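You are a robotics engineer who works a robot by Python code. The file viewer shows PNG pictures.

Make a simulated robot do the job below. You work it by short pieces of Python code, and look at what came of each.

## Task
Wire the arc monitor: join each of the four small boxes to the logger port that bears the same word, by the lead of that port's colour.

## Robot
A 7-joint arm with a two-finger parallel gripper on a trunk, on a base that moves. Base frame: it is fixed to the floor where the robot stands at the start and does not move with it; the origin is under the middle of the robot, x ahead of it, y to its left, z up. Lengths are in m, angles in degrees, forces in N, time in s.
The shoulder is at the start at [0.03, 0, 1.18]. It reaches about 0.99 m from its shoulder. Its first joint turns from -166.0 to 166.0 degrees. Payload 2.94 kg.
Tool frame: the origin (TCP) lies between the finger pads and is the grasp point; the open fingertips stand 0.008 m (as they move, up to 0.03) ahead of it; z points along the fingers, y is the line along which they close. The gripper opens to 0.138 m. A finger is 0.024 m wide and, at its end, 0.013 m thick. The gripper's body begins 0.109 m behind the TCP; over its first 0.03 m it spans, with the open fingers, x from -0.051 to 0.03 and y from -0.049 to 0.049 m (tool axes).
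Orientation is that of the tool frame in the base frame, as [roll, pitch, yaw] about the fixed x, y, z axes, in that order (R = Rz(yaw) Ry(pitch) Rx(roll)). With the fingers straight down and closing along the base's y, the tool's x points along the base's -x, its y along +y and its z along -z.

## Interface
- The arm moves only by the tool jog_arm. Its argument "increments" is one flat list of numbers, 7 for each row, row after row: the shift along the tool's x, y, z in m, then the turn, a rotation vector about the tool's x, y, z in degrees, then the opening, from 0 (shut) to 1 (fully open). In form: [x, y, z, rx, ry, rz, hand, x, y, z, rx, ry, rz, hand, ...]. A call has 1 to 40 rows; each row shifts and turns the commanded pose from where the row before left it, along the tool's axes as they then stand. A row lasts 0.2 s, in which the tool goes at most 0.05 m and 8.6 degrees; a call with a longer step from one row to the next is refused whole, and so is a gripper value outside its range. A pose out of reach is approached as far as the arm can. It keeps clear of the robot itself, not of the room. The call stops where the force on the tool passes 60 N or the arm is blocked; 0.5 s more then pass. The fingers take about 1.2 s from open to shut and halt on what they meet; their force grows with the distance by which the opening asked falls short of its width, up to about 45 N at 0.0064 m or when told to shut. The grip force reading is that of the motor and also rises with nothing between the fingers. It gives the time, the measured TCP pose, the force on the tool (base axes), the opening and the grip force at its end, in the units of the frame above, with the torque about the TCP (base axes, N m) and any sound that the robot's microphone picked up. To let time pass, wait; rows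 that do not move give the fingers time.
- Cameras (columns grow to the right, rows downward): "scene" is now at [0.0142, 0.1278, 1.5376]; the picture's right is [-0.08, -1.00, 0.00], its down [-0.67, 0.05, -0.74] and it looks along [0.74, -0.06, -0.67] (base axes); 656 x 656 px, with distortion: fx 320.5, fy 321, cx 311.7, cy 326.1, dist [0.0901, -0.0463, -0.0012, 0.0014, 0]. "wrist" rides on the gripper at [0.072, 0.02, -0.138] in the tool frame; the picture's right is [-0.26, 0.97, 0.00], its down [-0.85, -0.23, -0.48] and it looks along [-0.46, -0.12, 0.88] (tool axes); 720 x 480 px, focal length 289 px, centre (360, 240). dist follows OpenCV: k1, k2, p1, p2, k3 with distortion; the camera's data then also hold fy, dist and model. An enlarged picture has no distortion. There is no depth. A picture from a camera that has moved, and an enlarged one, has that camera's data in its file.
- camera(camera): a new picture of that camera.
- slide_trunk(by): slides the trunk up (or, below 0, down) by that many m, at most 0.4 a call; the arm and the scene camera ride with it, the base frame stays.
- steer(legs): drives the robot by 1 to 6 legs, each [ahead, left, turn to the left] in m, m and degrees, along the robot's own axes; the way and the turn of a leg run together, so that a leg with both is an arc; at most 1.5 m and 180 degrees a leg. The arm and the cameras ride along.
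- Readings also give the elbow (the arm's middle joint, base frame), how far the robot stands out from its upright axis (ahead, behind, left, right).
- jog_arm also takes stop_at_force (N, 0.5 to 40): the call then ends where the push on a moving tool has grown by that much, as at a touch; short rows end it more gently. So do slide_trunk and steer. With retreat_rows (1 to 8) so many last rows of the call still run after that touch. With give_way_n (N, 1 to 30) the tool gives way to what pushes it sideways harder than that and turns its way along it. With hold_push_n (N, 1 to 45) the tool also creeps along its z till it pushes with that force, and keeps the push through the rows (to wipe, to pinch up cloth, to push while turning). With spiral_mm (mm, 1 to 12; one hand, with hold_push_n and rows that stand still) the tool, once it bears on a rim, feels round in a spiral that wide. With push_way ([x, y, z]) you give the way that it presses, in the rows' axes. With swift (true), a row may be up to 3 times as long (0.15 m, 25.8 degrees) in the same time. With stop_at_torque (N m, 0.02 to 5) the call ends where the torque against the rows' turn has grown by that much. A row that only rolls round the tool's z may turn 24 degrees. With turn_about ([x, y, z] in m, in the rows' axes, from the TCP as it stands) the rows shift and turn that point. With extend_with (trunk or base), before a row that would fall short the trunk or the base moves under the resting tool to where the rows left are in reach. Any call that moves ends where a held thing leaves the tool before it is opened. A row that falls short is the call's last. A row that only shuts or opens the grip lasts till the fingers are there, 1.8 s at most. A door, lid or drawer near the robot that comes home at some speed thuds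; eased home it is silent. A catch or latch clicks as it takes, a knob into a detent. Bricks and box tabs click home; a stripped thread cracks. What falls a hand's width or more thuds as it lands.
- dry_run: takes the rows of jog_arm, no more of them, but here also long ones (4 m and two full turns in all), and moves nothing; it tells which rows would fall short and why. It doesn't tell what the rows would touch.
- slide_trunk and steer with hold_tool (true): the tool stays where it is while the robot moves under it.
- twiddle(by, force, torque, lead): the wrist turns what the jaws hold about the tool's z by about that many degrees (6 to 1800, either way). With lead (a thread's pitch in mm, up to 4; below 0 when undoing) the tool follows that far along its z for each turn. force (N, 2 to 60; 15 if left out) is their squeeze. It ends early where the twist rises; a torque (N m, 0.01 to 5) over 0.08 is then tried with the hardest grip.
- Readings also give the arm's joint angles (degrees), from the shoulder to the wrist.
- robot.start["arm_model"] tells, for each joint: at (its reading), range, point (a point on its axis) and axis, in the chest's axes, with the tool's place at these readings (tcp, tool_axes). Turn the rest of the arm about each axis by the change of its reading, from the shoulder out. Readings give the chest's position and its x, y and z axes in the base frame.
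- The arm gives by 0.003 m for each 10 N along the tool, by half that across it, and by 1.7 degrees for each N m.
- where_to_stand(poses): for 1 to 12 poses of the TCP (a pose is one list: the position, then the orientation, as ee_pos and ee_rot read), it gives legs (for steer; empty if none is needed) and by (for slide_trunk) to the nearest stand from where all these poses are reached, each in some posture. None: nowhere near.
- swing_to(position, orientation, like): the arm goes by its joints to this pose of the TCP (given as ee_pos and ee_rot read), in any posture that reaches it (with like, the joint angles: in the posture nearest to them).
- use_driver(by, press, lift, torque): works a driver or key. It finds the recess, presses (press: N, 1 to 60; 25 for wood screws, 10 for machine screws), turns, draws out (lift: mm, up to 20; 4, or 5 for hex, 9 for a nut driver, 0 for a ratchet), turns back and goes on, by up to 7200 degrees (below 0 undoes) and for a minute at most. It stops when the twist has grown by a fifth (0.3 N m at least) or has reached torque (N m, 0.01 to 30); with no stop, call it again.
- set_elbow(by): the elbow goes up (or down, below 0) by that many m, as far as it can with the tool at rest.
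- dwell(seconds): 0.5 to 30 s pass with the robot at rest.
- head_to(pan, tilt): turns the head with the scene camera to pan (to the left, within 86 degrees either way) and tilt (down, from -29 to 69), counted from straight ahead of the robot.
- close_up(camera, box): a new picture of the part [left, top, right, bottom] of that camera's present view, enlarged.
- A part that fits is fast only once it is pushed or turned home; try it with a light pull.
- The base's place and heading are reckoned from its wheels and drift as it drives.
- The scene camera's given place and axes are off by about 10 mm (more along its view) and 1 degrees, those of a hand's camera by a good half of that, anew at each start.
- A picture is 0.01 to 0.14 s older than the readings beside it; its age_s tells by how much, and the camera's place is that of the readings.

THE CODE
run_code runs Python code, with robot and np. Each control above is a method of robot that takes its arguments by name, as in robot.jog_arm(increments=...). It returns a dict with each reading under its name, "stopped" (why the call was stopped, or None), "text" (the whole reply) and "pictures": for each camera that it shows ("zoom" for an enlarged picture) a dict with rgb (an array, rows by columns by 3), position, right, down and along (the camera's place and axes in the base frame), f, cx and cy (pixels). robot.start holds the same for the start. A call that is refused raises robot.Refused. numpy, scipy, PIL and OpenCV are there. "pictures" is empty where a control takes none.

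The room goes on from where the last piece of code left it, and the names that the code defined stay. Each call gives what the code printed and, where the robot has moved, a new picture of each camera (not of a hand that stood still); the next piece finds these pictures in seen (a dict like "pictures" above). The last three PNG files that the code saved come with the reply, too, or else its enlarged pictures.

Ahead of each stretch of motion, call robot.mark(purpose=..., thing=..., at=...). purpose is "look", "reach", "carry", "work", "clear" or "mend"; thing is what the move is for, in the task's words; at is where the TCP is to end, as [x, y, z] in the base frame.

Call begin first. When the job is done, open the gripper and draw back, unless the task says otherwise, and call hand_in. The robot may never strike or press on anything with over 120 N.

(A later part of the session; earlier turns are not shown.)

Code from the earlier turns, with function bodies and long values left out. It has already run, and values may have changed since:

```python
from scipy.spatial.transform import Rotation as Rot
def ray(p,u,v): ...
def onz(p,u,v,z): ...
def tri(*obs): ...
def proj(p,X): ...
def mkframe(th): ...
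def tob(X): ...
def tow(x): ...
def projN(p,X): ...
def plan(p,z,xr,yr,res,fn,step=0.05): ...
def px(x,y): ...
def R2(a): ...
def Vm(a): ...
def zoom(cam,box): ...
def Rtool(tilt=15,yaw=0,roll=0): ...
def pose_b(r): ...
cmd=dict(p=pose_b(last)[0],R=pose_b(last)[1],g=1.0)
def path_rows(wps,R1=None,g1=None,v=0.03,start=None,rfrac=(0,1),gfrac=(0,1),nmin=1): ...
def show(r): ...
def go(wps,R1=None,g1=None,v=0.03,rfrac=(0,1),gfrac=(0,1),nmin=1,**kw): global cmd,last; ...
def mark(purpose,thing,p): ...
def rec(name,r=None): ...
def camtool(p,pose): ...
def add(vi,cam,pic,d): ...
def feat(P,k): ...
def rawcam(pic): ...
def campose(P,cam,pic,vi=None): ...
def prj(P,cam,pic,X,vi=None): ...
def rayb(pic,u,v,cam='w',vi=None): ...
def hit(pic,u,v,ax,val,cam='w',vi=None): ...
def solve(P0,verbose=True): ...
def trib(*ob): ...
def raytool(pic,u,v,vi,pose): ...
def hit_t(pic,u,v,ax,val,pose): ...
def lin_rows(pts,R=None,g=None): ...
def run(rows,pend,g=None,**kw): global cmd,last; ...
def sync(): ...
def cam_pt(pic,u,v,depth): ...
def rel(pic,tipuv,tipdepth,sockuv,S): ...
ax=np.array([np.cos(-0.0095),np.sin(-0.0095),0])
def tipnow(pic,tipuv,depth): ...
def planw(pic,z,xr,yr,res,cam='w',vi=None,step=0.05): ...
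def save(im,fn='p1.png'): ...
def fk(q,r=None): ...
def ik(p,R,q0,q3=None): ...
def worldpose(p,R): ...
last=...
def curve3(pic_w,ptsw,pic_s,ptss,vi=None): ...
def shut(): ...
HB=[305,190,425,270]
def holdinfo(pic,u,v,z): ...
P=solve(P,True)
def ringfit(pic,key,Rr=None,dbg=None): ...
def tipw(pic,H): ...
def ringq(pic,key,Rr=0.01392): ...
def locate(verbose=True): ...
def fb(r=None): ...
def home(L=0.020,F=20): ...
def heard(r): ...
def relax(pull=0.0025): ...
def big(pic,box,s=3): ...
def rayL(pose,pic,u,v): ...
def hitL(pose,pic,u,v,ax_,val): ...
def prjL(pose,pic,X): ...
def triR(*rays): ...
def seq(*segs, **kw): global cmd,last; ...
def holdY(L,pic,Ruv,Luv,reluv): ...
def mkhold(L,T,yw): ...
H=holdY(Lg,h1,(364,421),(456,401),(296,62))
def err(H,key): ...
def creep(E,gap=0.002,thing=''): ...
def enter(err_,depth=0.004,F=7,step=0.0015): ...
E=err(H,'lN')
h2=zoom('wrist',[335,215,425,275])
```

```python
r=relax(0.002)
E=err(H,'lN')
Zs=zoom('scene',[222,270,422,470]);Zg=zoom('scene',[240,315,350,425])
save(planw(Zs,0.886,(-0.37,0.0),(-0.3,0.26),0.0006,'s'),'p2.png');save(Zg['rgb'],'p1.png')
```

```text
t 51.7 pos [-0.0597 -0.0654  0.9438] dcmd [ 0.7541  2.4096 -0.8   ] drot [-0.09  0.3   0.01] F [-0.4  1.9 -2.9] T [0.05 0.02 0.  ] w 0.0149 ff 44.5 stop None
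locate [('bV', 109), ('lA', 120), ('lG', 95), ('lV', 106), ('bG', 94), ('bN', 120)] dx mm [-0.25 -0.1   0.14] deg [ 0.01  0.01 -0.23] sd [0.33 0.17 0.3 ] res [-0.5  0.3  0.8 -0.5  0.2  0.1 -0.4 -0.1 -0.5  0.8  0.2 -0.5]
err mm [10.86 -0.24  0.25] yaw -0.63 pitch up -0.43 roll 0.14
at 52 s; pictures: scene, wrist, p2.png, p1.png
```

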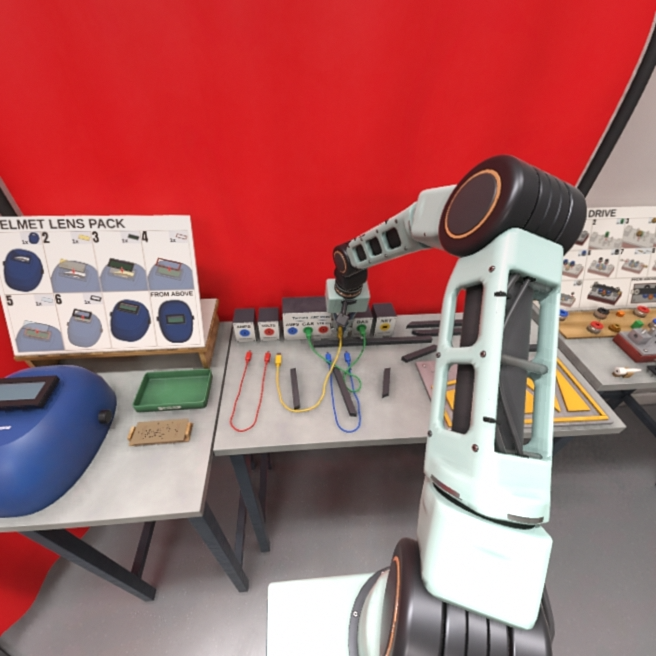

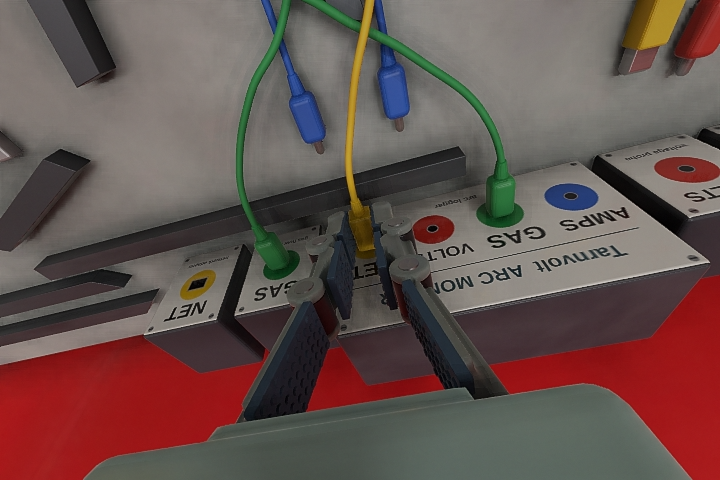

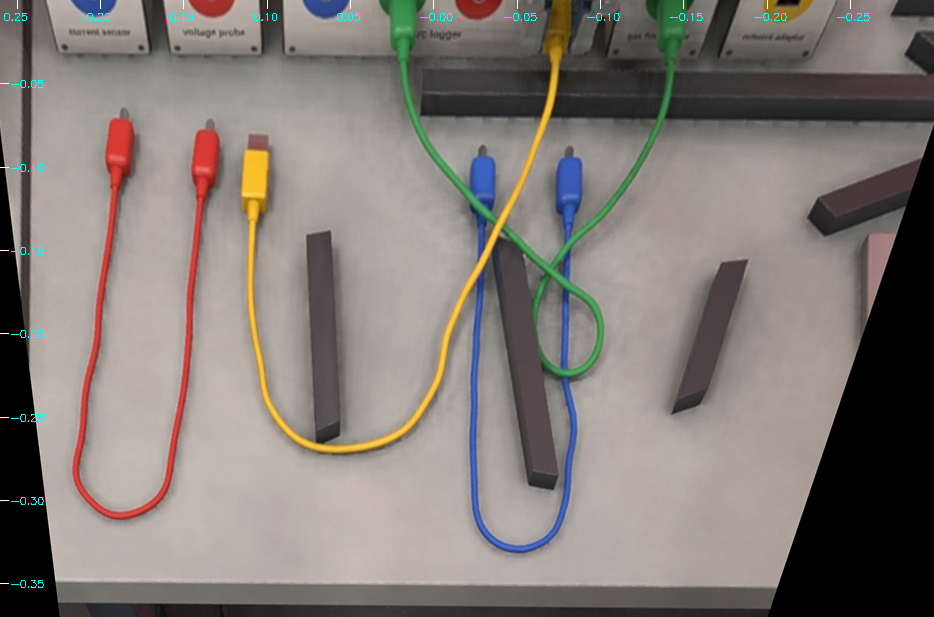

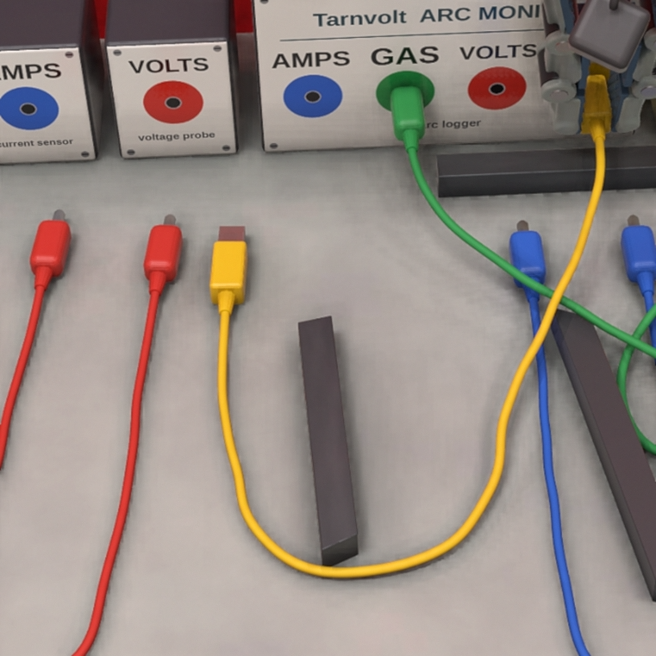

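```python
p0=cmd['p'].copy();rows,pe=lin_rows([p0+[-0.0022,0.001,-0.001]]);r=run(rows,pe);E=err(H,'lN')
assert E[0]>0.010
p0=cmd['p'].copy();GO=0.023/0.138
mark('clear','yellow lead, plug in the NET port',p0+[-0.015,0.004,0.033])
r=seq(dict(grip=GO),dict(wps=[p0+[-0.005,0,0.02],p0+[-0.015,0.006,0.036]],v=0.025))
mark('reach','yellow lead, plug for the NET box',[-0.121,0.107,0.9125])
r=go([[-0.095,0.02,0.99],[-0.12,0.095,0.97],[-0.124,0.105,0.943]],Rtool(15,-4),v=0.03)
Lh=locate();h0=zoom('wrist',[300,160,450,260]);save(h0['rgb'],'p1.png')
```

```text
t 52.2 pos [-0.0599 -0.0654  0.9435] dcmd [ 2.7326  1.4401 -0.1   ] drot [-0.1  -0.3   0.01] F [ 4.5  0.6 -1.8] T [ 0.04 -0.07  0.03] w 0.0149 ff 44.7 stop None
locate [('bV', 108), ('lA', 120), ('lG', 98), ('lV', 107), ('bG', 97), ('bN', 120)] dx mm [0.42 0.   1.13] deg [-0.08 -0.12 -0.14] sd [0.36 0.17 0.35] res [-0.5  0.3  0.8 -0.4  0.2  0.2 -0.2 -0.1 -0.5  0.8  0.2 -0.3]
err mm [10.81 -0.24  0.3 ] yaw -0.66 pitch up 0.14 roll 0.09
t 54.5 pos [-0.0773 -0.0605  0.9792] dcmd [ 0.3463  0.3153 -0.4   ] drot [-0.   -0.    0.03] F [-0.4 -0.4 -1.4] T [0.01 0.01 0.  ] w 0.0225 ff 0.0 stop None
t 56.7 pos [-0.1216  0.1063  0.9435] dcmd [2.3862 1.2979 0.5   ] drot [-0.2  -0.09  0.15] F [-0.6  0.   0. ] T [-0.    0.01 -0.01] w 0.0225 ff 0.0 stop None
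locate [('bA', 120), ('lA', 86), ('lV', 120), ('lN', 95), ('bG', 99), ('bN', 120)] dx mm [ 1.46  1.54 -0.15] deg [ 0.03 -0.08 -0.07] sd [0.36 0.23 0.45] res [-0.3  0.   0.6  0.   0.3  0.   0.3  0.3  0.1  0.2 -0.4 -0.4]
at 57 s; pictures: scene, wrist, p1.png
```

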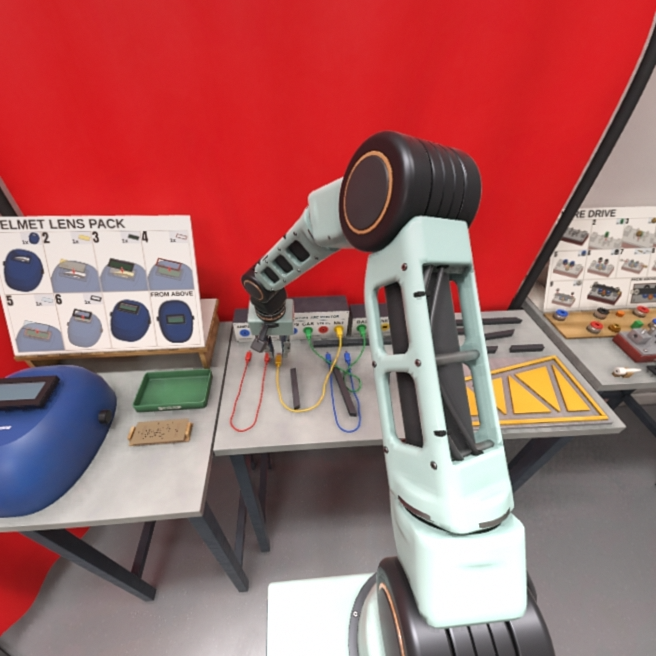

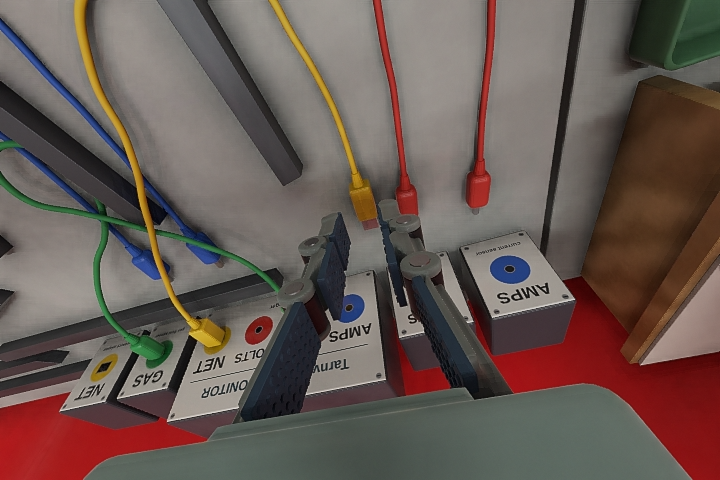

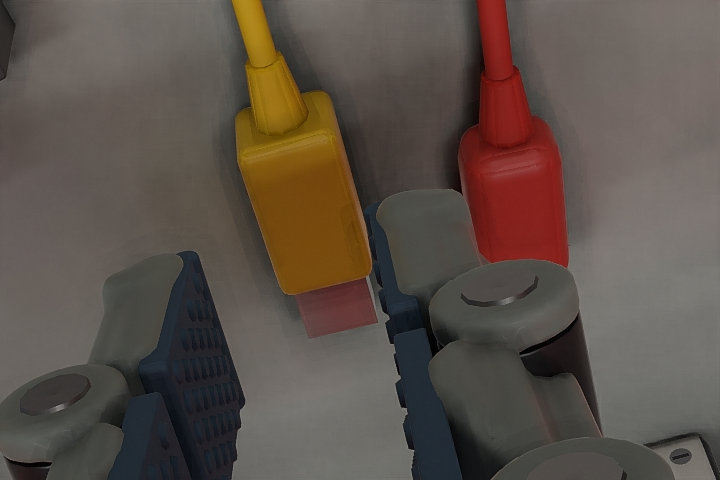

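```python
HY=dict(H)
a_=hitL(Lh,h0,309,338,2,0.8888);b_=hitL(Lh,h0,378,323,2,0.8888);T=(a_+b_)/2-[0,0,0.004];rl=hitL(Lh,h0,263,61,2,0.8848)
yw=np.degrees(np.arctan2(T[1]-rl[1],T[0]-rl[0]));print(T,rl,yw,np.linalg.norm(a_-b_))
o,Rc=Lh;axw=Rc@HY['axcam'];print('hand yaw',np.degrees(np.arctan2(axw[1],axw[0])),'delta',T-(o+Rc@HY['cam']))
print('red right side',hitL(Lh,h0,458,158,2,0.883),hitL(Lh,h0,464,200,2,0.883),'rel',hitL(Lh,h0,499,73,2,0.8848))
print('yellow left side',hitL(Lh,h0,332,104,2,0.881),hitL(Lh,h0,372,268,2,0.889))
print('finger',[hit_t(h0,u,v,2,0.030,pose_b(last)) for u,v in [(365,210),(459,193),(197,253),(110,275)]])
```

```text
[-0.0836  0.1051  0.8848] [-0.1324  0.1087  0.8848] -4.164058552315526 0.0115095092638983
hand yaw -3.8981278342678705 delta [-0.0016  0.0019 -0.0299]
red right side [-0.1053  0.1307  0.883 ] [-0.0974  0.1297  0.883 ] rel [-0.1185  0.1398  0.8848]
yellow left side [-0.1199  0.1153  0.881 ] [-0.0944  0.1132  0.889 ]
finger [array([0.0107, 0.01  , 0.03  ]), array([0.0098, 0.0224, 0.03  ]), array([ 0.0106, -0.013 ,  0.03  ]), array([ 0.0106, -0.0253,  0.03  ])]
at 57 s; pictures: none, as the robot has not moved
```

```python
gp=cmd['p']+[-0.0016,0.0001,-0.0295]
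r=go([gp+[0,0,0.015],gp],v=0.007)
h0=zoom('wrist',HB);save(h0['rgb'],'p1.png')
if abs(fb()[2])<3:
    r=shut();h1=zoom('wrist',HB);Lg=locate();save(h1['rgb'],'p2.png')
```

```text
t 58.3 pos [-0.1255  0.1053  0.9146] dcmd [0.0635 0.2479 1.1   ] drot [-0.2  -0.09  0.25] F [0.2 0.2 1.2] T [0.03 0.01 0.01] w 0.0225 ff 0.0 stop None
t 59.1 pos [-0.1239  0.1058  0.914 ] dcmd [1.7055 0.6991 0.5   ] drot [-0.2  -0.09  0.15] F [-0.7 -0.3 -0.4] T [ 0.02 -0.02 -0.01] w 0.0154 ff 44.7 stop None
locate [('bA', 120), ('lA', 110), ('lV', 98), ('lN', 94), ('bG', 97)] dx mm [1.54 0.2  0.35] deg [-0.06 -0.13 -0.14] sd [0.32 0.28 0.48] res [-0.3  0.2  0.7  0.  -0.  -0.1  0.1  0.1 -0.3 -0. ]
at 59 s; pictures: scene, wrist, p1.png, p2.png
```

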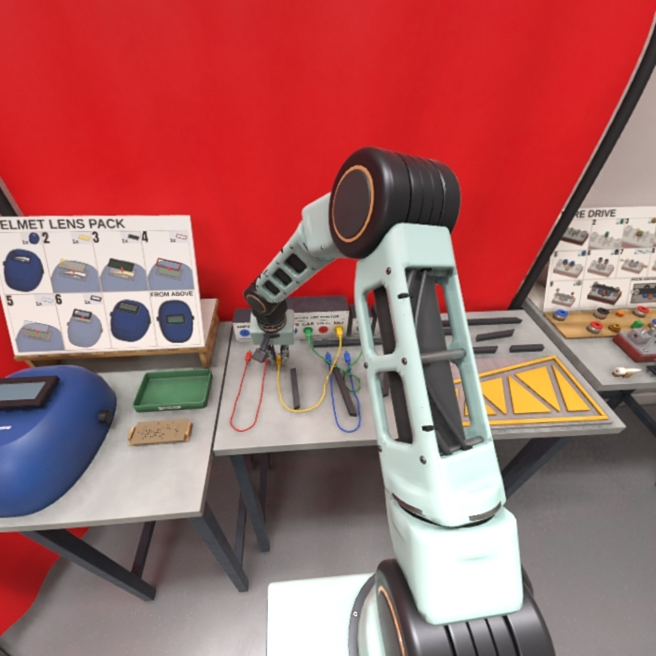

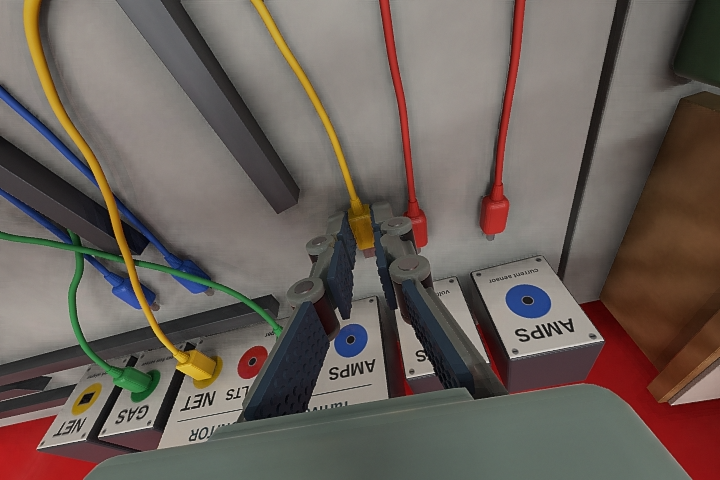

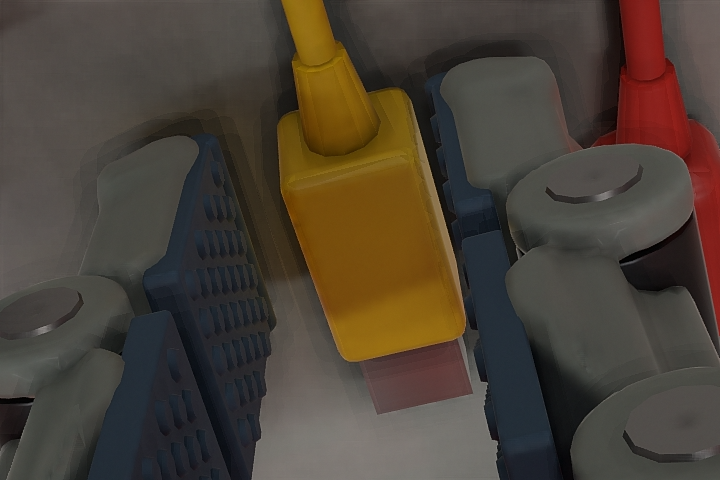

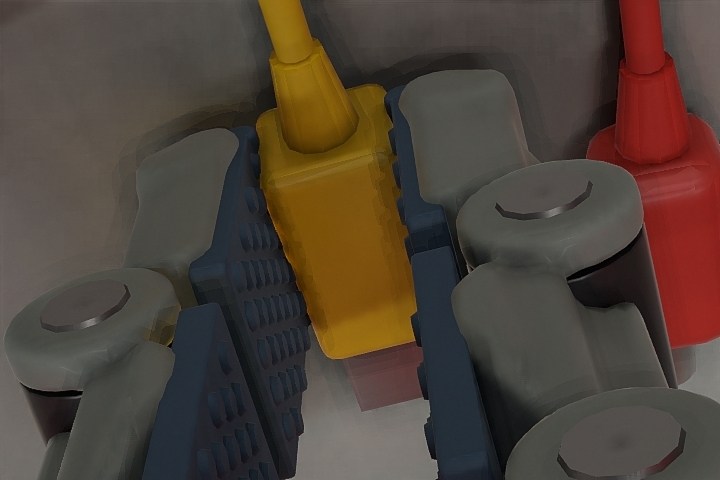

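```python
H=holdY(Lg,h1,(361,411),(454,391),(293,51))
Rn=Rtool(15,-0.55-4-H['yaw']);S=feat(P,'bN');tgt=S+[-0.006,0,0]-Rn@H['tool'];print(tgt)
mark('carry','yellow lead, plug to the NET box',tgt+[0.017,0,0])
p0=cmd['p'].copy()
r=go([p0+[-0.006,-0.002,0.03],[-0.16,0.09,1.01],[-0.18,0.04,1.065],[-0.17,-0.05,1.08]],Rn,v=0.028,rfrac=(0.2,0.9))
Zs=zoom('scene',[240,270,420,450])
```

```text
nose [-0.084   0.1032  0.8848] width 0.011290192475589829 yaw -3.817466183607659 edge yaw -4.781622644676808
[-0.076  -0.2007  0.9448]
t 62.1 pos [-0.168  -0.0515  1.0788] dcmd [ 2.0236 -1.5067 -1.2   ] drot [-0.1   0.1  -0.09] F [-0.1  0.3 -0.1] T [-0.   -0.02 -0.01] w 0.0154 ff 44.2 stop None
at 62 s; pictures: scene, wrist, 209_zoom.png
```

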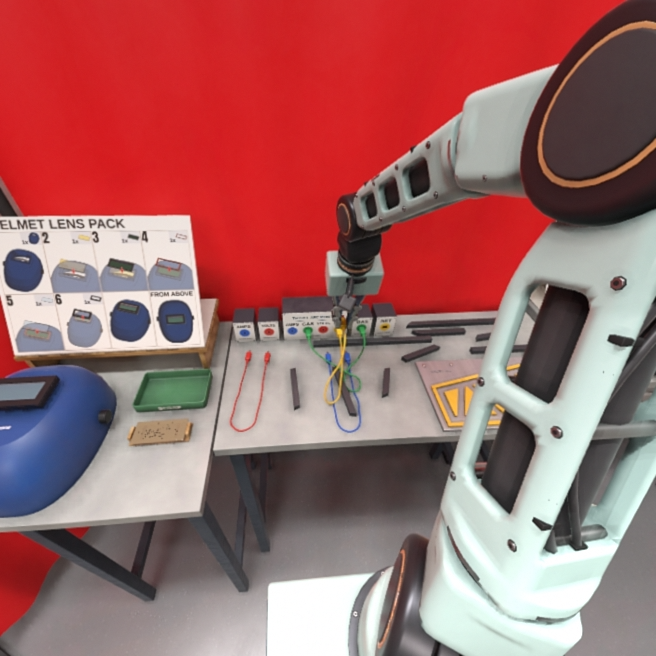

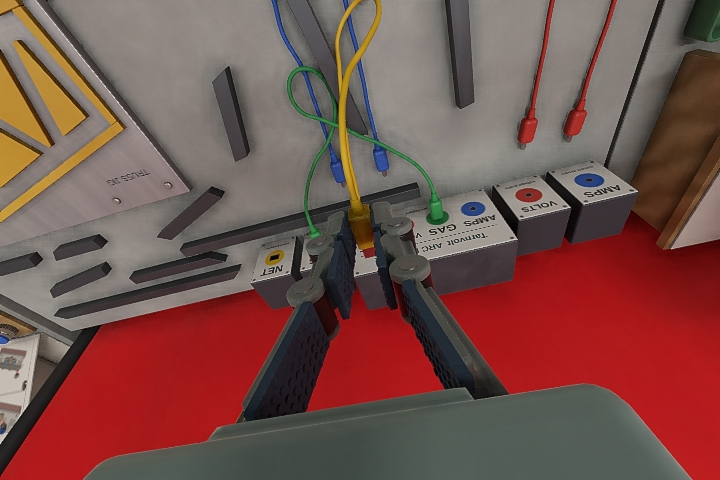

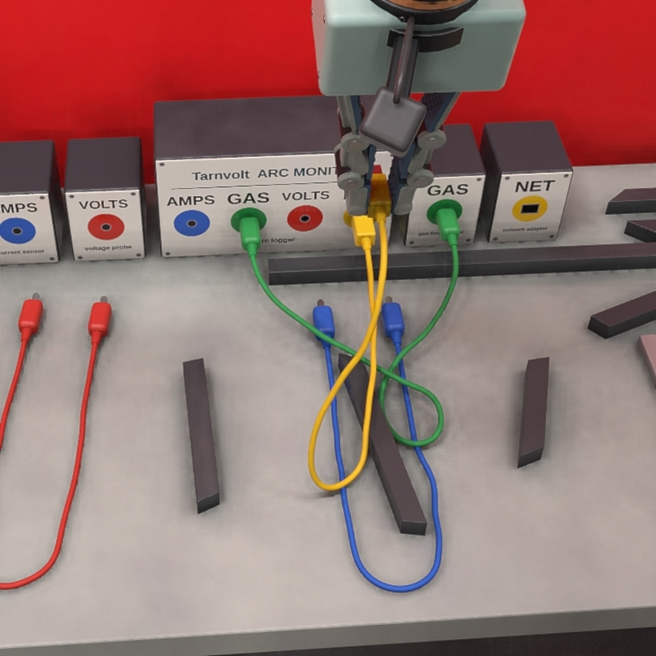

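```python
r=go([[-0.155,-0.15,1.085],[-0.135,-0.222,1.05],[-0.112,-0.215,0.98],tgt+[-0.016,0,0.004],tgt],Rn,v=0.028)
E=err(H,'bN')
h2=zoom('wrist',HB);Zs=zoom('scene',[222,270,422,470]);save(h2['rgb'],'p1.png');save(planw(Zs,0.886,(-0.37,0.0),(-0.3,0.26),0.0006,'s'),'p2.png')
```

```text
t 65.6 pos [-0.0752 -0.201   0.9449] dcmd [ 0.8526 -0.2174  0.0978] drot [-0.19  0.   -0.32] F [0.  0.9 0.4] T [-0.03 -0.01 -0.06] w 0.0154 ff 44.7 stop None
locate [('lV', 120), ('lN', 92), ('bG', 97), ('bN', 49)] dx mm [-0.29 -0.72  1.7 ] deg [ 0.06 -0.09  0.06] sd [0.43 0.39 0.48] res [ 0.1 -0.2  0.4  0.  -0.9  0.6  0.4 -0.5]
err mm [-5.2  -0.22 -0.21] yaw -1.01 pitch up -0.21 roll 0.04
at 66 s; pictures: scene, wrist, p1.png, p2.png
```

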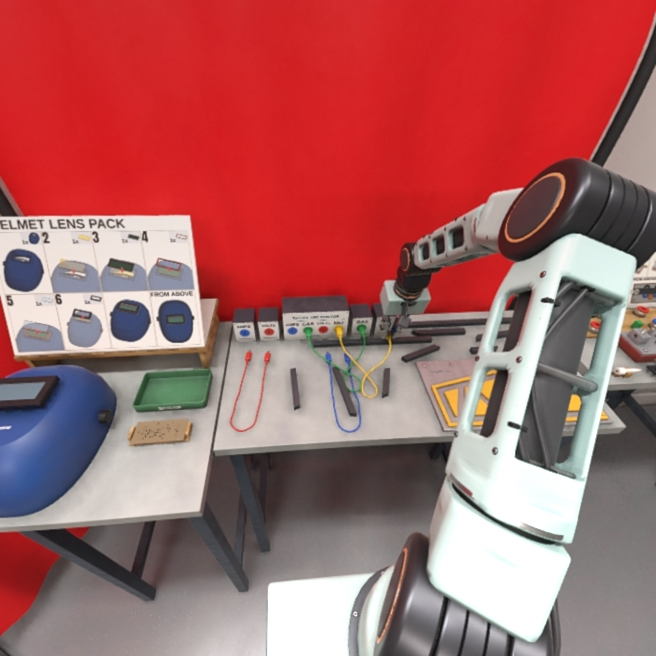

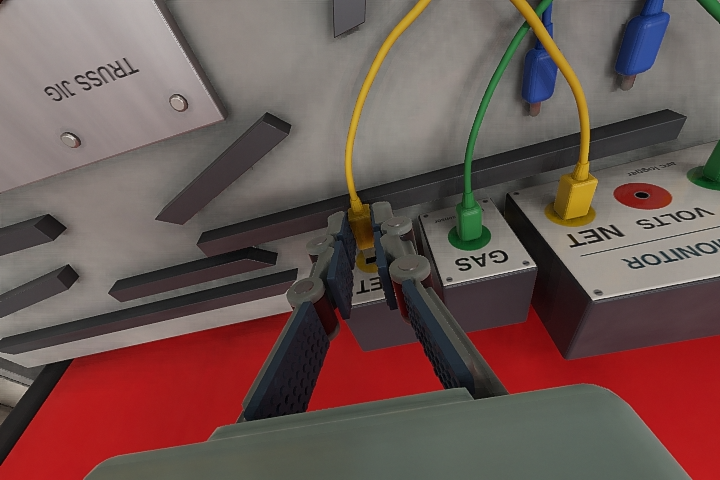

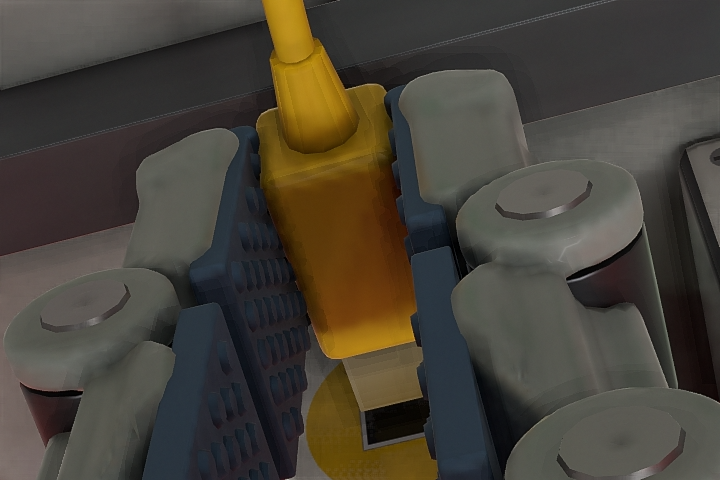

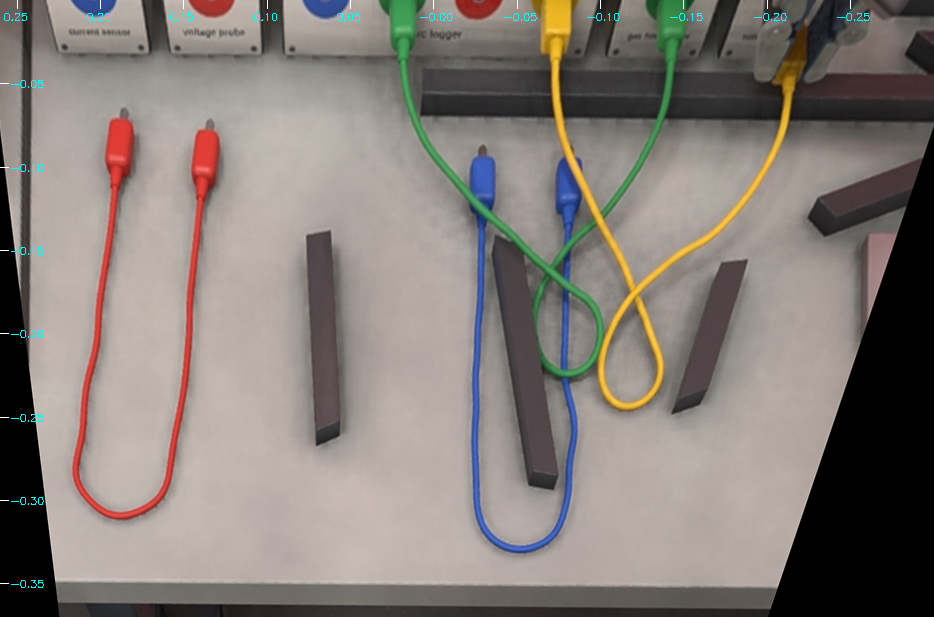

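```python
mark('work','yellow lead, push the plug into the NET box',cmd['p']+ax*0.016)
r=enter(E,0.005)
E=err(H,'bN')
h2=zoom('wrist',[335,215,425,275])
if E[0]>0.0012 and not r['stopped']:
    r=home(0.018,24);E=err(H,'bN');h3=zoom('wrist',[335,215,425,275]);save(h3['rgb'],'p2.png')
save(h2['rgb'],'p1.png')
```

```text
t 67.5 pos [-0.0655 -0.1999  0.945 ] dcmd [ 0.317   0.6746 -0.0126] drot [-0.09  0.3  -0.19] F [-2.5  0.3  1.5] T [-0.03  0.09 -0.03] w 0.0154 ff 44.6 stop None
locate [('lV', 120), ('lN', 91), ('bG', 97)] dx mm [-0.42 -0.08  1.32] deg [ 0.12 -0.05  0.  ] sd [0.46 0.37 0.5 ] res [-0.   0.1  0.6 -0.1 -0.6  0. ]
err mm [ 3.6  -0.17  0.62] yaw -0.93 pitch up -0.36 roll 0.04
t 69.5 pos [-0.0576 -0.2001  0.9455] dcmd [-9.8071  0.6648 -0.5126] drot [-0.08  1.5  -0.09] F [-22.7   1.9   4.1] T [0.07 0.41 0.13] w 0.0154 ff 44.5 stop None
   > heard: snap
locate [('lV', 120), ('lN', 90), ('bG', 95)] dx mm [-0.24  0.18  0.6 ] deg [ 0.05 -0.02  0.01] sd [0.45 0.35 0.46] res [-0.2  0.1  0.8 -0.2 -0.4  0.1]
err mm [11.09 -0.26  0.16] yaw -0.72 pitch up -1.64 roll 0.23
at 70 s; pictures: scene, wrist, p2.png, p1.png
```

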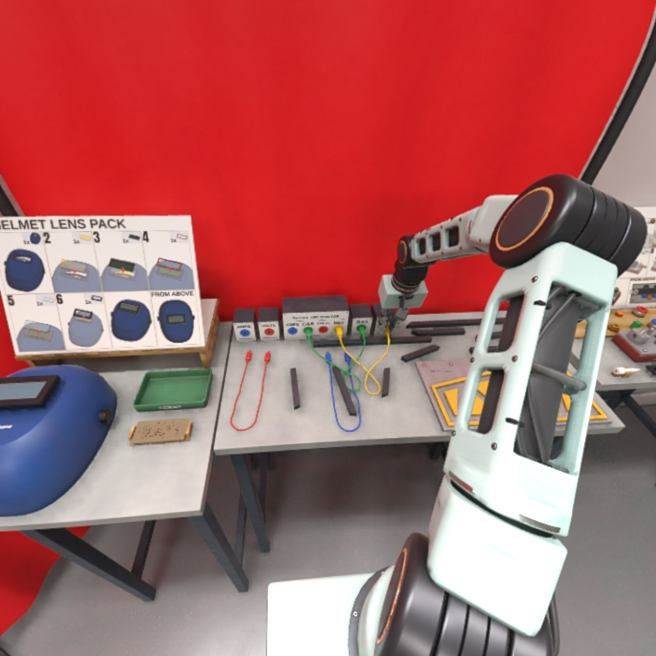

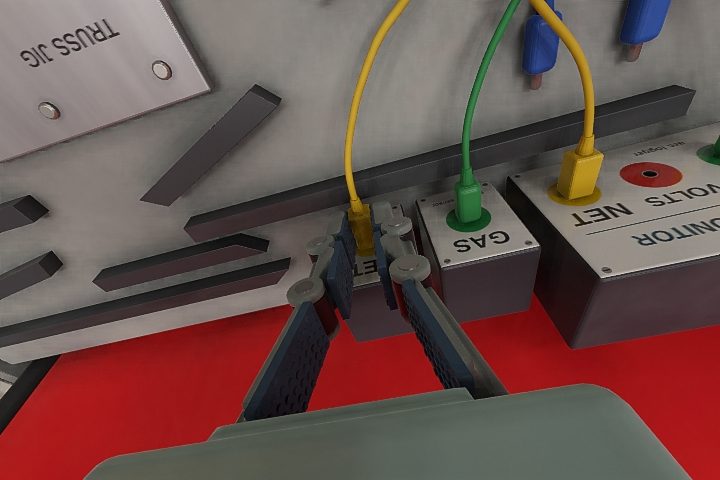

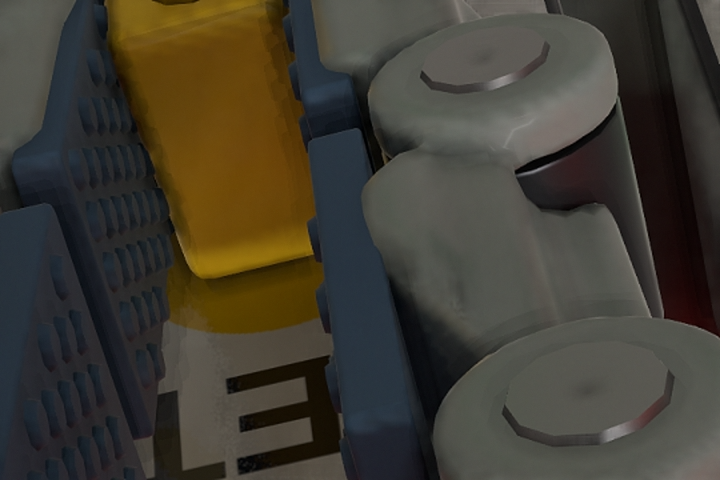

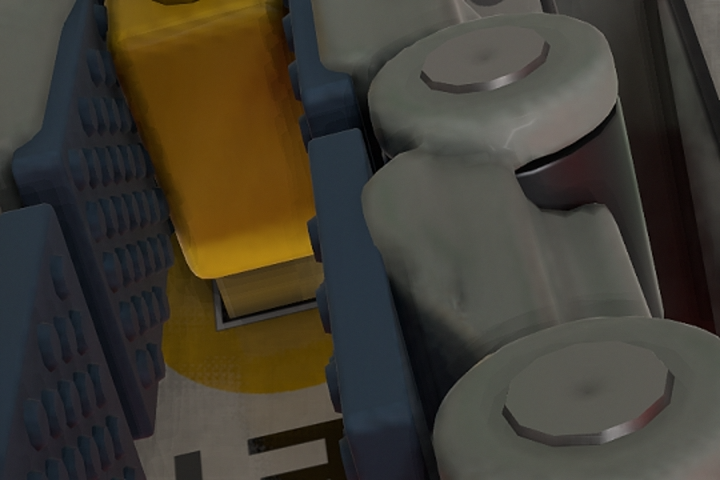

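```python
def relax(pull=0.002):
    F=-fb()[0];p0=cmd['p'].copy()
    if last['stopped']: sync();p0=cmd['p']+ax*F*0.00053;cmd['p']=p0.copy()
    tg=p0-ax*(F*0.00053+pull)+[0,0,-0.001]
    rows,pe=lin_rows([p0+(tg-p0)*s for s in (0.3,0.6,0.85,1)]);return run(rows,pe)
def leave(thing):
    sync();p0=cmd['p'].copy()
    mark('clear',thing,p0+[-0.015,0,0.036])
    return seq(dict(grip=GO),dict(wps=[p0+[-0.005,0,0.02],p0+[-0.016,0.003,0.038]],v=0.025))
r=relax();E=err(H,'bN')
assert E[0]>0.0103
GO=0.025/0.138
r=leave('yellow lead, plug in the NET box')
mark('reach','red lead, plug for the VOLTS box',[-0.109,0.138,0.9125])
r=go([[-0.10,-0.12,1.005],[-0.115,0.07,1.0],[-0.113,0.138,0.945]],Rtool(15,-6),v=0.04)
Lh=locate();h0=zoom('wrist',[300,160,450,260]);h00=zoom('wrist',[400,140,550,240]);save(h0['rgb'],'p1.png');save(h00['rgb'],'p2.png')
```

```text
t 70.5 pos [-0.0583 -0.2021  0.9449] dcmd [ 3.5698 -1.4575 -0.1126] drot [-0.29  0.   -0.15] F [ 0.8 -0.4 -1.5] T [-0.03 -0.03  0.  ] w 0.0154 ff 44.8 stop None
locate [('lV', 120), ('lN', 90), ('bG', 96)] dx mm [-0.22  0.15  0.91] deg [ 0.11 -0.05 -0.01] sd [0.45 0.36 0.48] res [-0.1  0.2  0.6 -0.2 -0.4  0. ]
err mm [10.88 -0.31  0.54] yaw -0.82 pitch up -0.08 roll 0.06
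t 72.0 pos [-0.0767 -0.1976  0.9838] dcmd [-2.3898  1.4717  0.9   ] drot [-0.29 -0.1  -0.15] F [-0.6  0.4 -0.7] T [-0.05 -0.02 -0.01] w 0.0247 ff 0.0 stop None
t 74.9 pos [-0.1153  0.1393  0.9456] dcmd [-2.2694  1.2819  0.6   ] drot [-0.3  -0.07 -0.28] F [-0.8 -0.1 -0.5] T [-0.01  0.01  0.  ] w 0.0247 ff 0.1 stop None
locate [('bA', 120), ('bV', 79), ('lG', 48), ('lV', 120), ('lN', 94), ('bG', 98), ('bN', 94)] dx mm [0.26 1.95 0.29] deg [ 0.01 -0.06 -0.05] sd [0.37 0.22 0.43] res [-0.2 -0.   0.7  0.1  0.2 -0.1  0.1 -0.   0.1  0.2  0.1  0.  -0.4 -0.2]
at 75 s; pictures: scene, wrist, p1.png, p2.png
```

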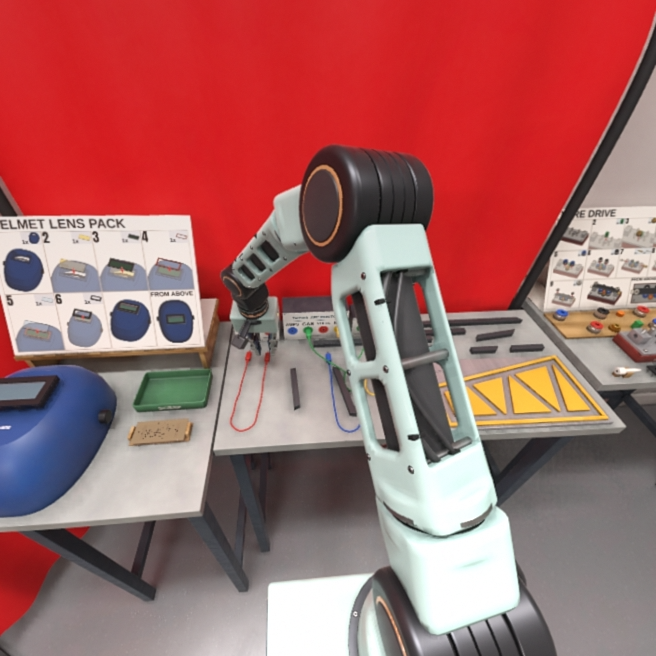

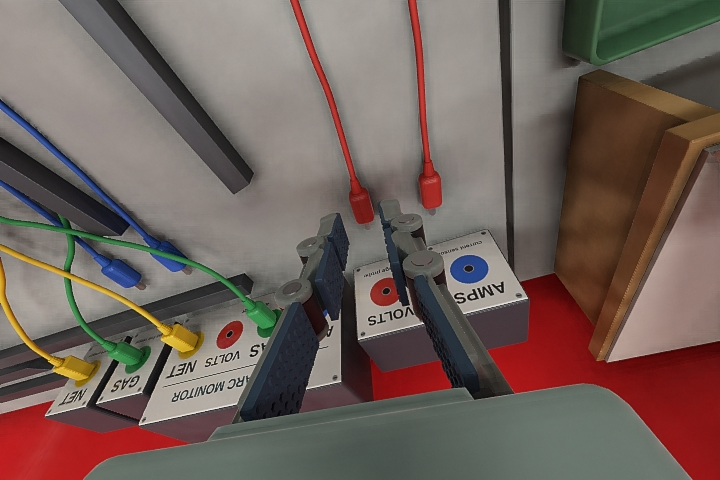

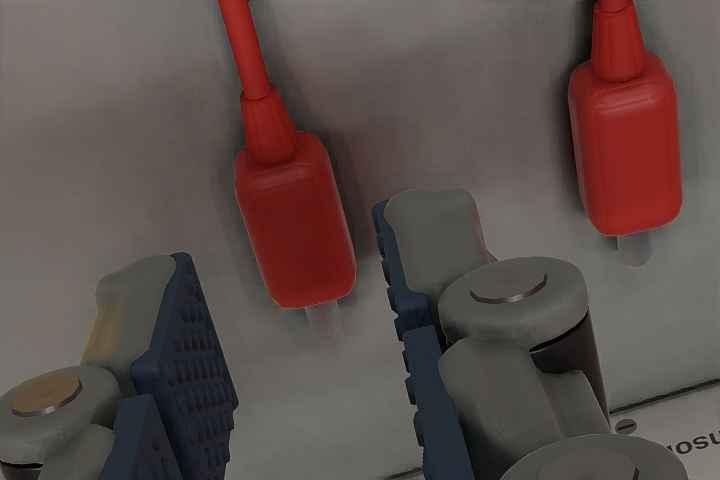

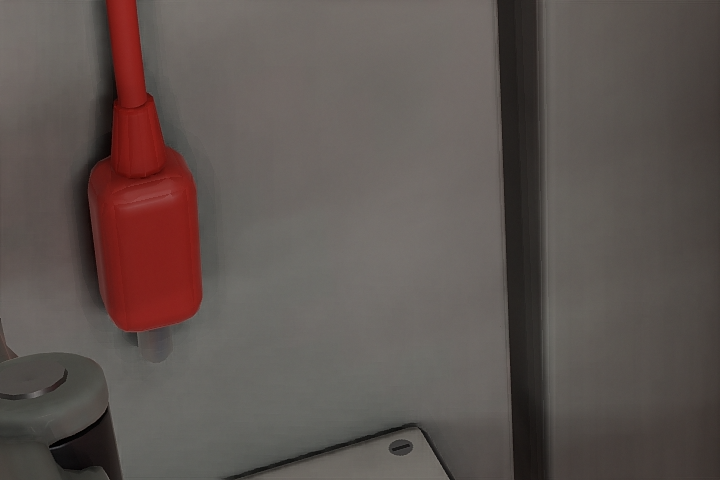

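```python
ZA=0.8849
rl_=hitL(Lg,h1,293,51,2,ZA);REL=cam_pt(h1,295,56,((rl_-Lg[0])@Lg[1])[2]-0.0005);AXC=HY['axcam']
def plugpose(L,pic,tipuv,reluv):
    T=hitL(L,pic,*tipuv,2,ZA);rl=hitL(L,pic,*reluv,2,ZA);yw=np.degrees(np.arctan2(T[1]-rl[1],T[0]-rl[0]))
    print('tip',T,'rel',rl,'len',round(np.linalg.norm(T-rl),4),'yaw',round(yw,2));return T,rl,yw
def grasp_delta(L,rl,yw):
    # TCP target (in cmd terms) and orientation so that the relief stands at REL in the camera
    o,Rc=L;a_=Rc@AXC;dy=yw-np.degrees(np.arctan2(a_[1],a_[0]));Rz=Rot.from_euler('z',dy,degrees=True).as_matrix()
    p=pose_b(last)[0];now=o+Rc@REL;aft=p+Rz@(now-p)
    print('dyaw',round(dy,2),'delta',rl-aft);return cmd['p']+rl-aft,Rz@cmd['R']
T,rl,yw=plugpose(Lh,h0,(326,325),(259,93))
print('r1');T1,rl1,yw1=plugpose(Lh,h00,(155,350),(133,101))
gp,Rg=grasp_delta(Lh,rl,yw)
r=go([gp+[0,0,0.015],gp+[0,0,0.0003]],Rg,v=0.009,rfrac=(0,0.5))
h0=zoom('wrist',HB);save(h0['rgb'],'p1.png')
if abs(fb()[2])<3:
    r=shut();h1=zoom('wrist',HB);Lg=locate();save(h1['rgb'],'p2.png')
```

```text
tip [-0.0728  0.1339  0.8849] rel [-0.1182  0.1402  0.8849] len 0.0458 yaw -7.83
r1
tip [-0.0665  0.1854  0.8849] rel [-0.1117  0.1914  0.8849] len 0.0456 yaw -7.58
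dyaw -1.53 delta [ 0.0053 -0.0011 -0.032 ]
t 76.3 pos [-0.1093  0.138   0.913 ] dcmd [-1.5564  1.0216 -0.3028] drot [-0.19  0.03 -0.02] F [-0.4 -0.4 -0.2] T [-0.04 -0.02  0.  ] w 0.0247 ff 0.0 stop None
t 77.1 pos [-0.1093  0.138   0.9131] dcmd [-1.5564  1.0216 -0.2028] drot [-0.19  0.03 -0.02] F [-0.4  0.  -0.5] T [ 0.01 -0.01 -0.02] w 0.0152 ff 44.5 stop None
locate [('bA', 120), ('bV', 80), ('lG', 44), ('lV', 120), ('lN', 91), ('bG', 95)] dx mm [ 0.4   0.03 -0.2 ] deg [-0.08 -0.   -0.07] sd [0.33 0.25 0.42] res [-0.4  0.   0.8 -0.   0.1 -0.  -0.  -0.1  0.   0.1 -0.1 -0. ]
at 77 s; pictures: scene, wrist, p1.png, p2.png
```

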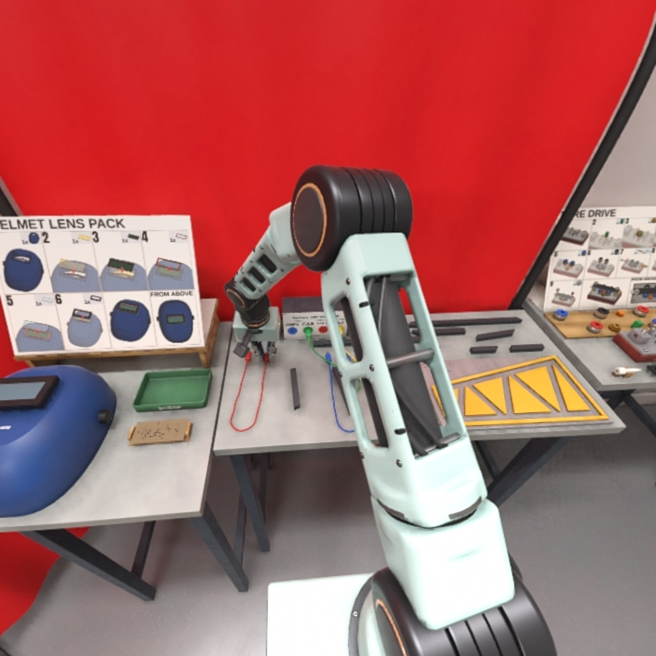

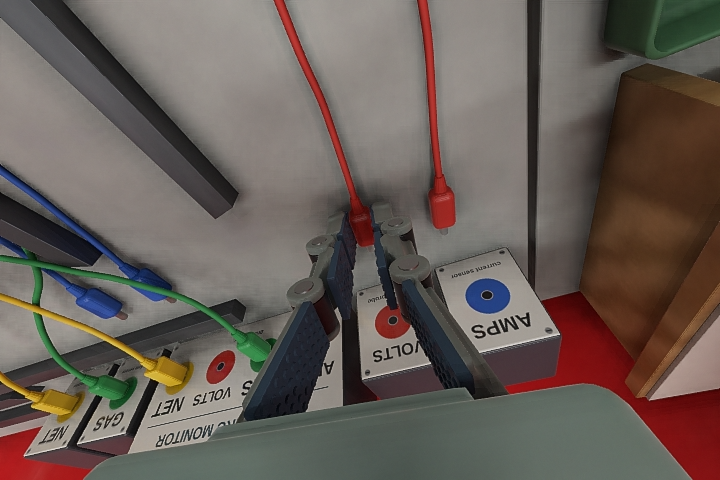

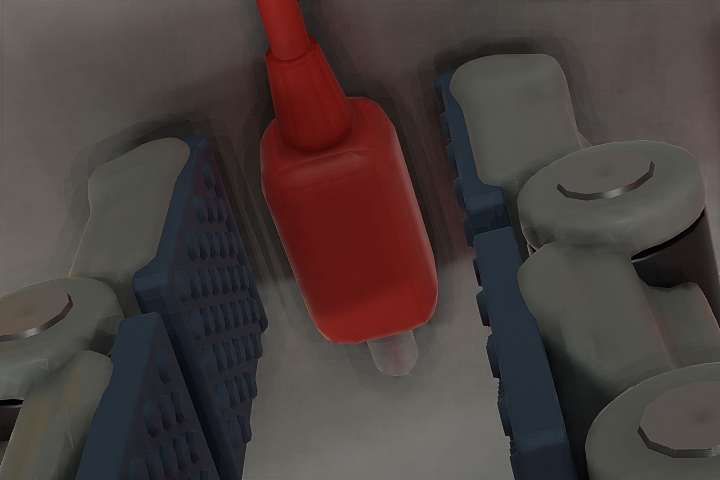

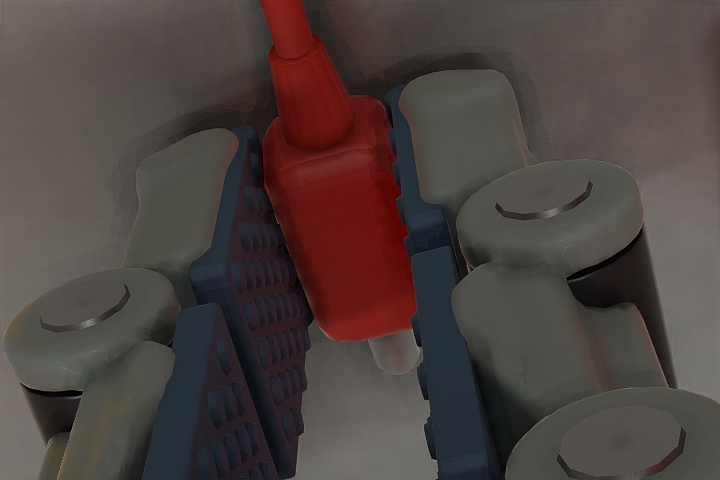

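```python
T,rl,yw=plugpose(Lg,h1,(397,361),(294,46));H=mkhold(Lg,T,yw)
def aim(H,key,gap=0.006):
    Rn=Rot.from_euler('z',-0.55-H['yaw'],degrees=True).as_matrix()@cmd['R']
    return feat(P,key)+[-gap,0,0]-Rn@H['tool'],Rn
tgt,Rn=aim(H,'bV');print(tgt)
mark('carry','red lead, plug to the VOLTS box',tgt+[0.015,0,0])
sync();p0=cmd['p'].copy()
r=go([p0+[0.005,-0.002,0.02],tgt+[-0.014,0,0],tgt],Rn,v=0.012,rfrac=(0.1,0.8))
E=err(H,'bV');h2=zoom('wrist',HB);save(h2['rgb'],'p1.png')
```

```text
tip [-0.0724  0.1339  0.8849] rel [-0.1185  0.1405  0.8849] len 0.0466 yaw -8.09
[-0.07    0.13    0.9438]
t 79.0 pos [-0.0691  0.1295  0.9445] dcmd [ 0.8315 -0.5331  0.6978] drot [ 0.1  -0.   -0.18] F [-0.3 -0.2  0.7] T [ 0.04 -0.    0.01] w 0.0152 ff 44.6 stop None
locate [('bA', 120), ('bV', 45), ('lA', 106), ('lG', 97), ('lV', 120), ('lN', 94), ('bG', 99)] dx mm [ 0.96  0.87 -0.29] deg [-0.04 -0.05 -0.05] sd [0.36 0.18 0.36] res [-0.4  0.1  1.  -0.1  0.4  0.   0.2  0.2 -0.2 -0.3 -0.1  0.  -0.1  0.1]
err mm [-4.9  -1.38  0.29] yaw -0.71 pitch up 0.11 roll 0.23
at 79 s; pictures: scene, wrist, p1.png
```

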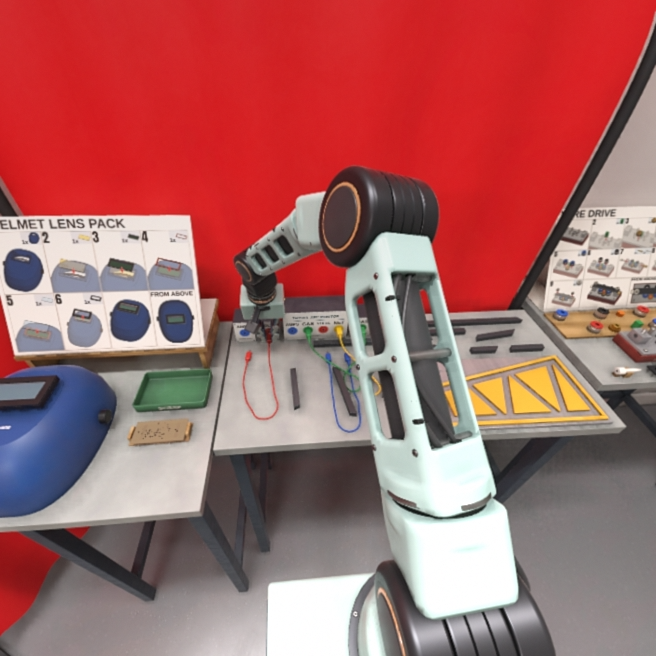

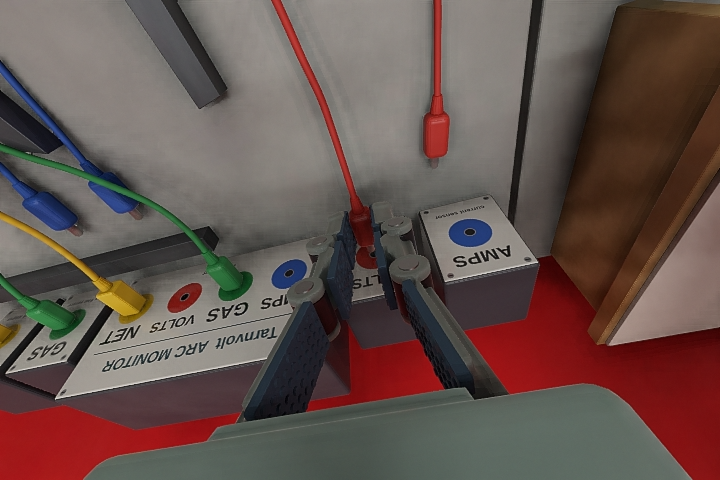

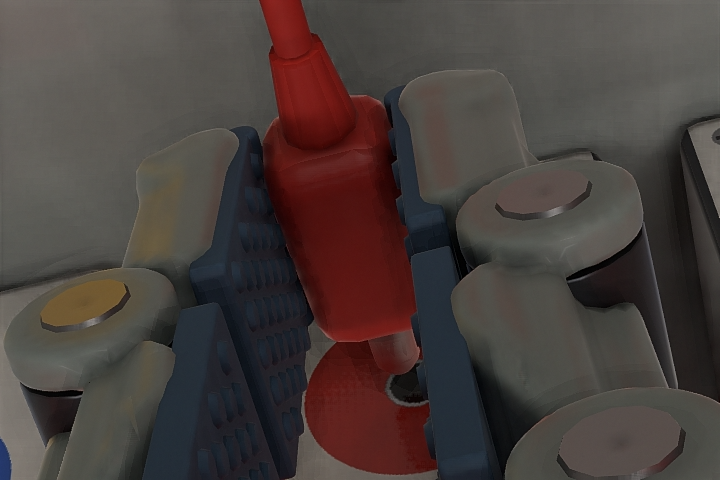

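```python
def plug_in(H,key,E,thing,full):
    mark('work',thing,cmd['p']+ax*(full-E[0]))
    r=enter(E,0.0045);E=err(H,key);z_=zoom('wrist',[335,215,425,275])
    if E[0]>0.0012 and not r['stopped']:
        F=-fb()[0]
        r=home(full-E[0]+(22-F)*0.00053,26);E=err(H,key);z2=zoom('wrist',[335,215,425,275]);save(z2['rgb'],'p2.png')
    save(z_['rgb'],'p1.png');return r,E
r,E=plug_in(H,'bV',E,'red lead, push the plug into the VOLTS box',0.0085)
```

```text
t 80.8 pos [-0.0624  0.1307  0.9446] dcmd [-1.8167 -0.6308  1.0924] drot [ 0.   0.1 -0.5] F [-3.5 -2.3  1.5] T [-0.06  0.09 -0.08] w 0.0152 ff 44.4 stop None
locate [('bA', 120), ('lA', 120), ('lG', 95), ('lV', 120), ('lN', 90), ('bG', 95)] dx mm [-0.15  1.39  0.24] deg [-0.03 -0.01 -0.1 ] sd [0.34 0.18 0.33] res [-0.1  0.   0.5 -0.   0.3  0.1 -0.3 -0.2 -0.1  0.1 -0.1 -0. ]
err mm [ 1.13 -0.15  0.27] yaw -0.92 pitch up -0.14 roll 0.1
at 81 s; pictures: scene, wrist, p1.png
```

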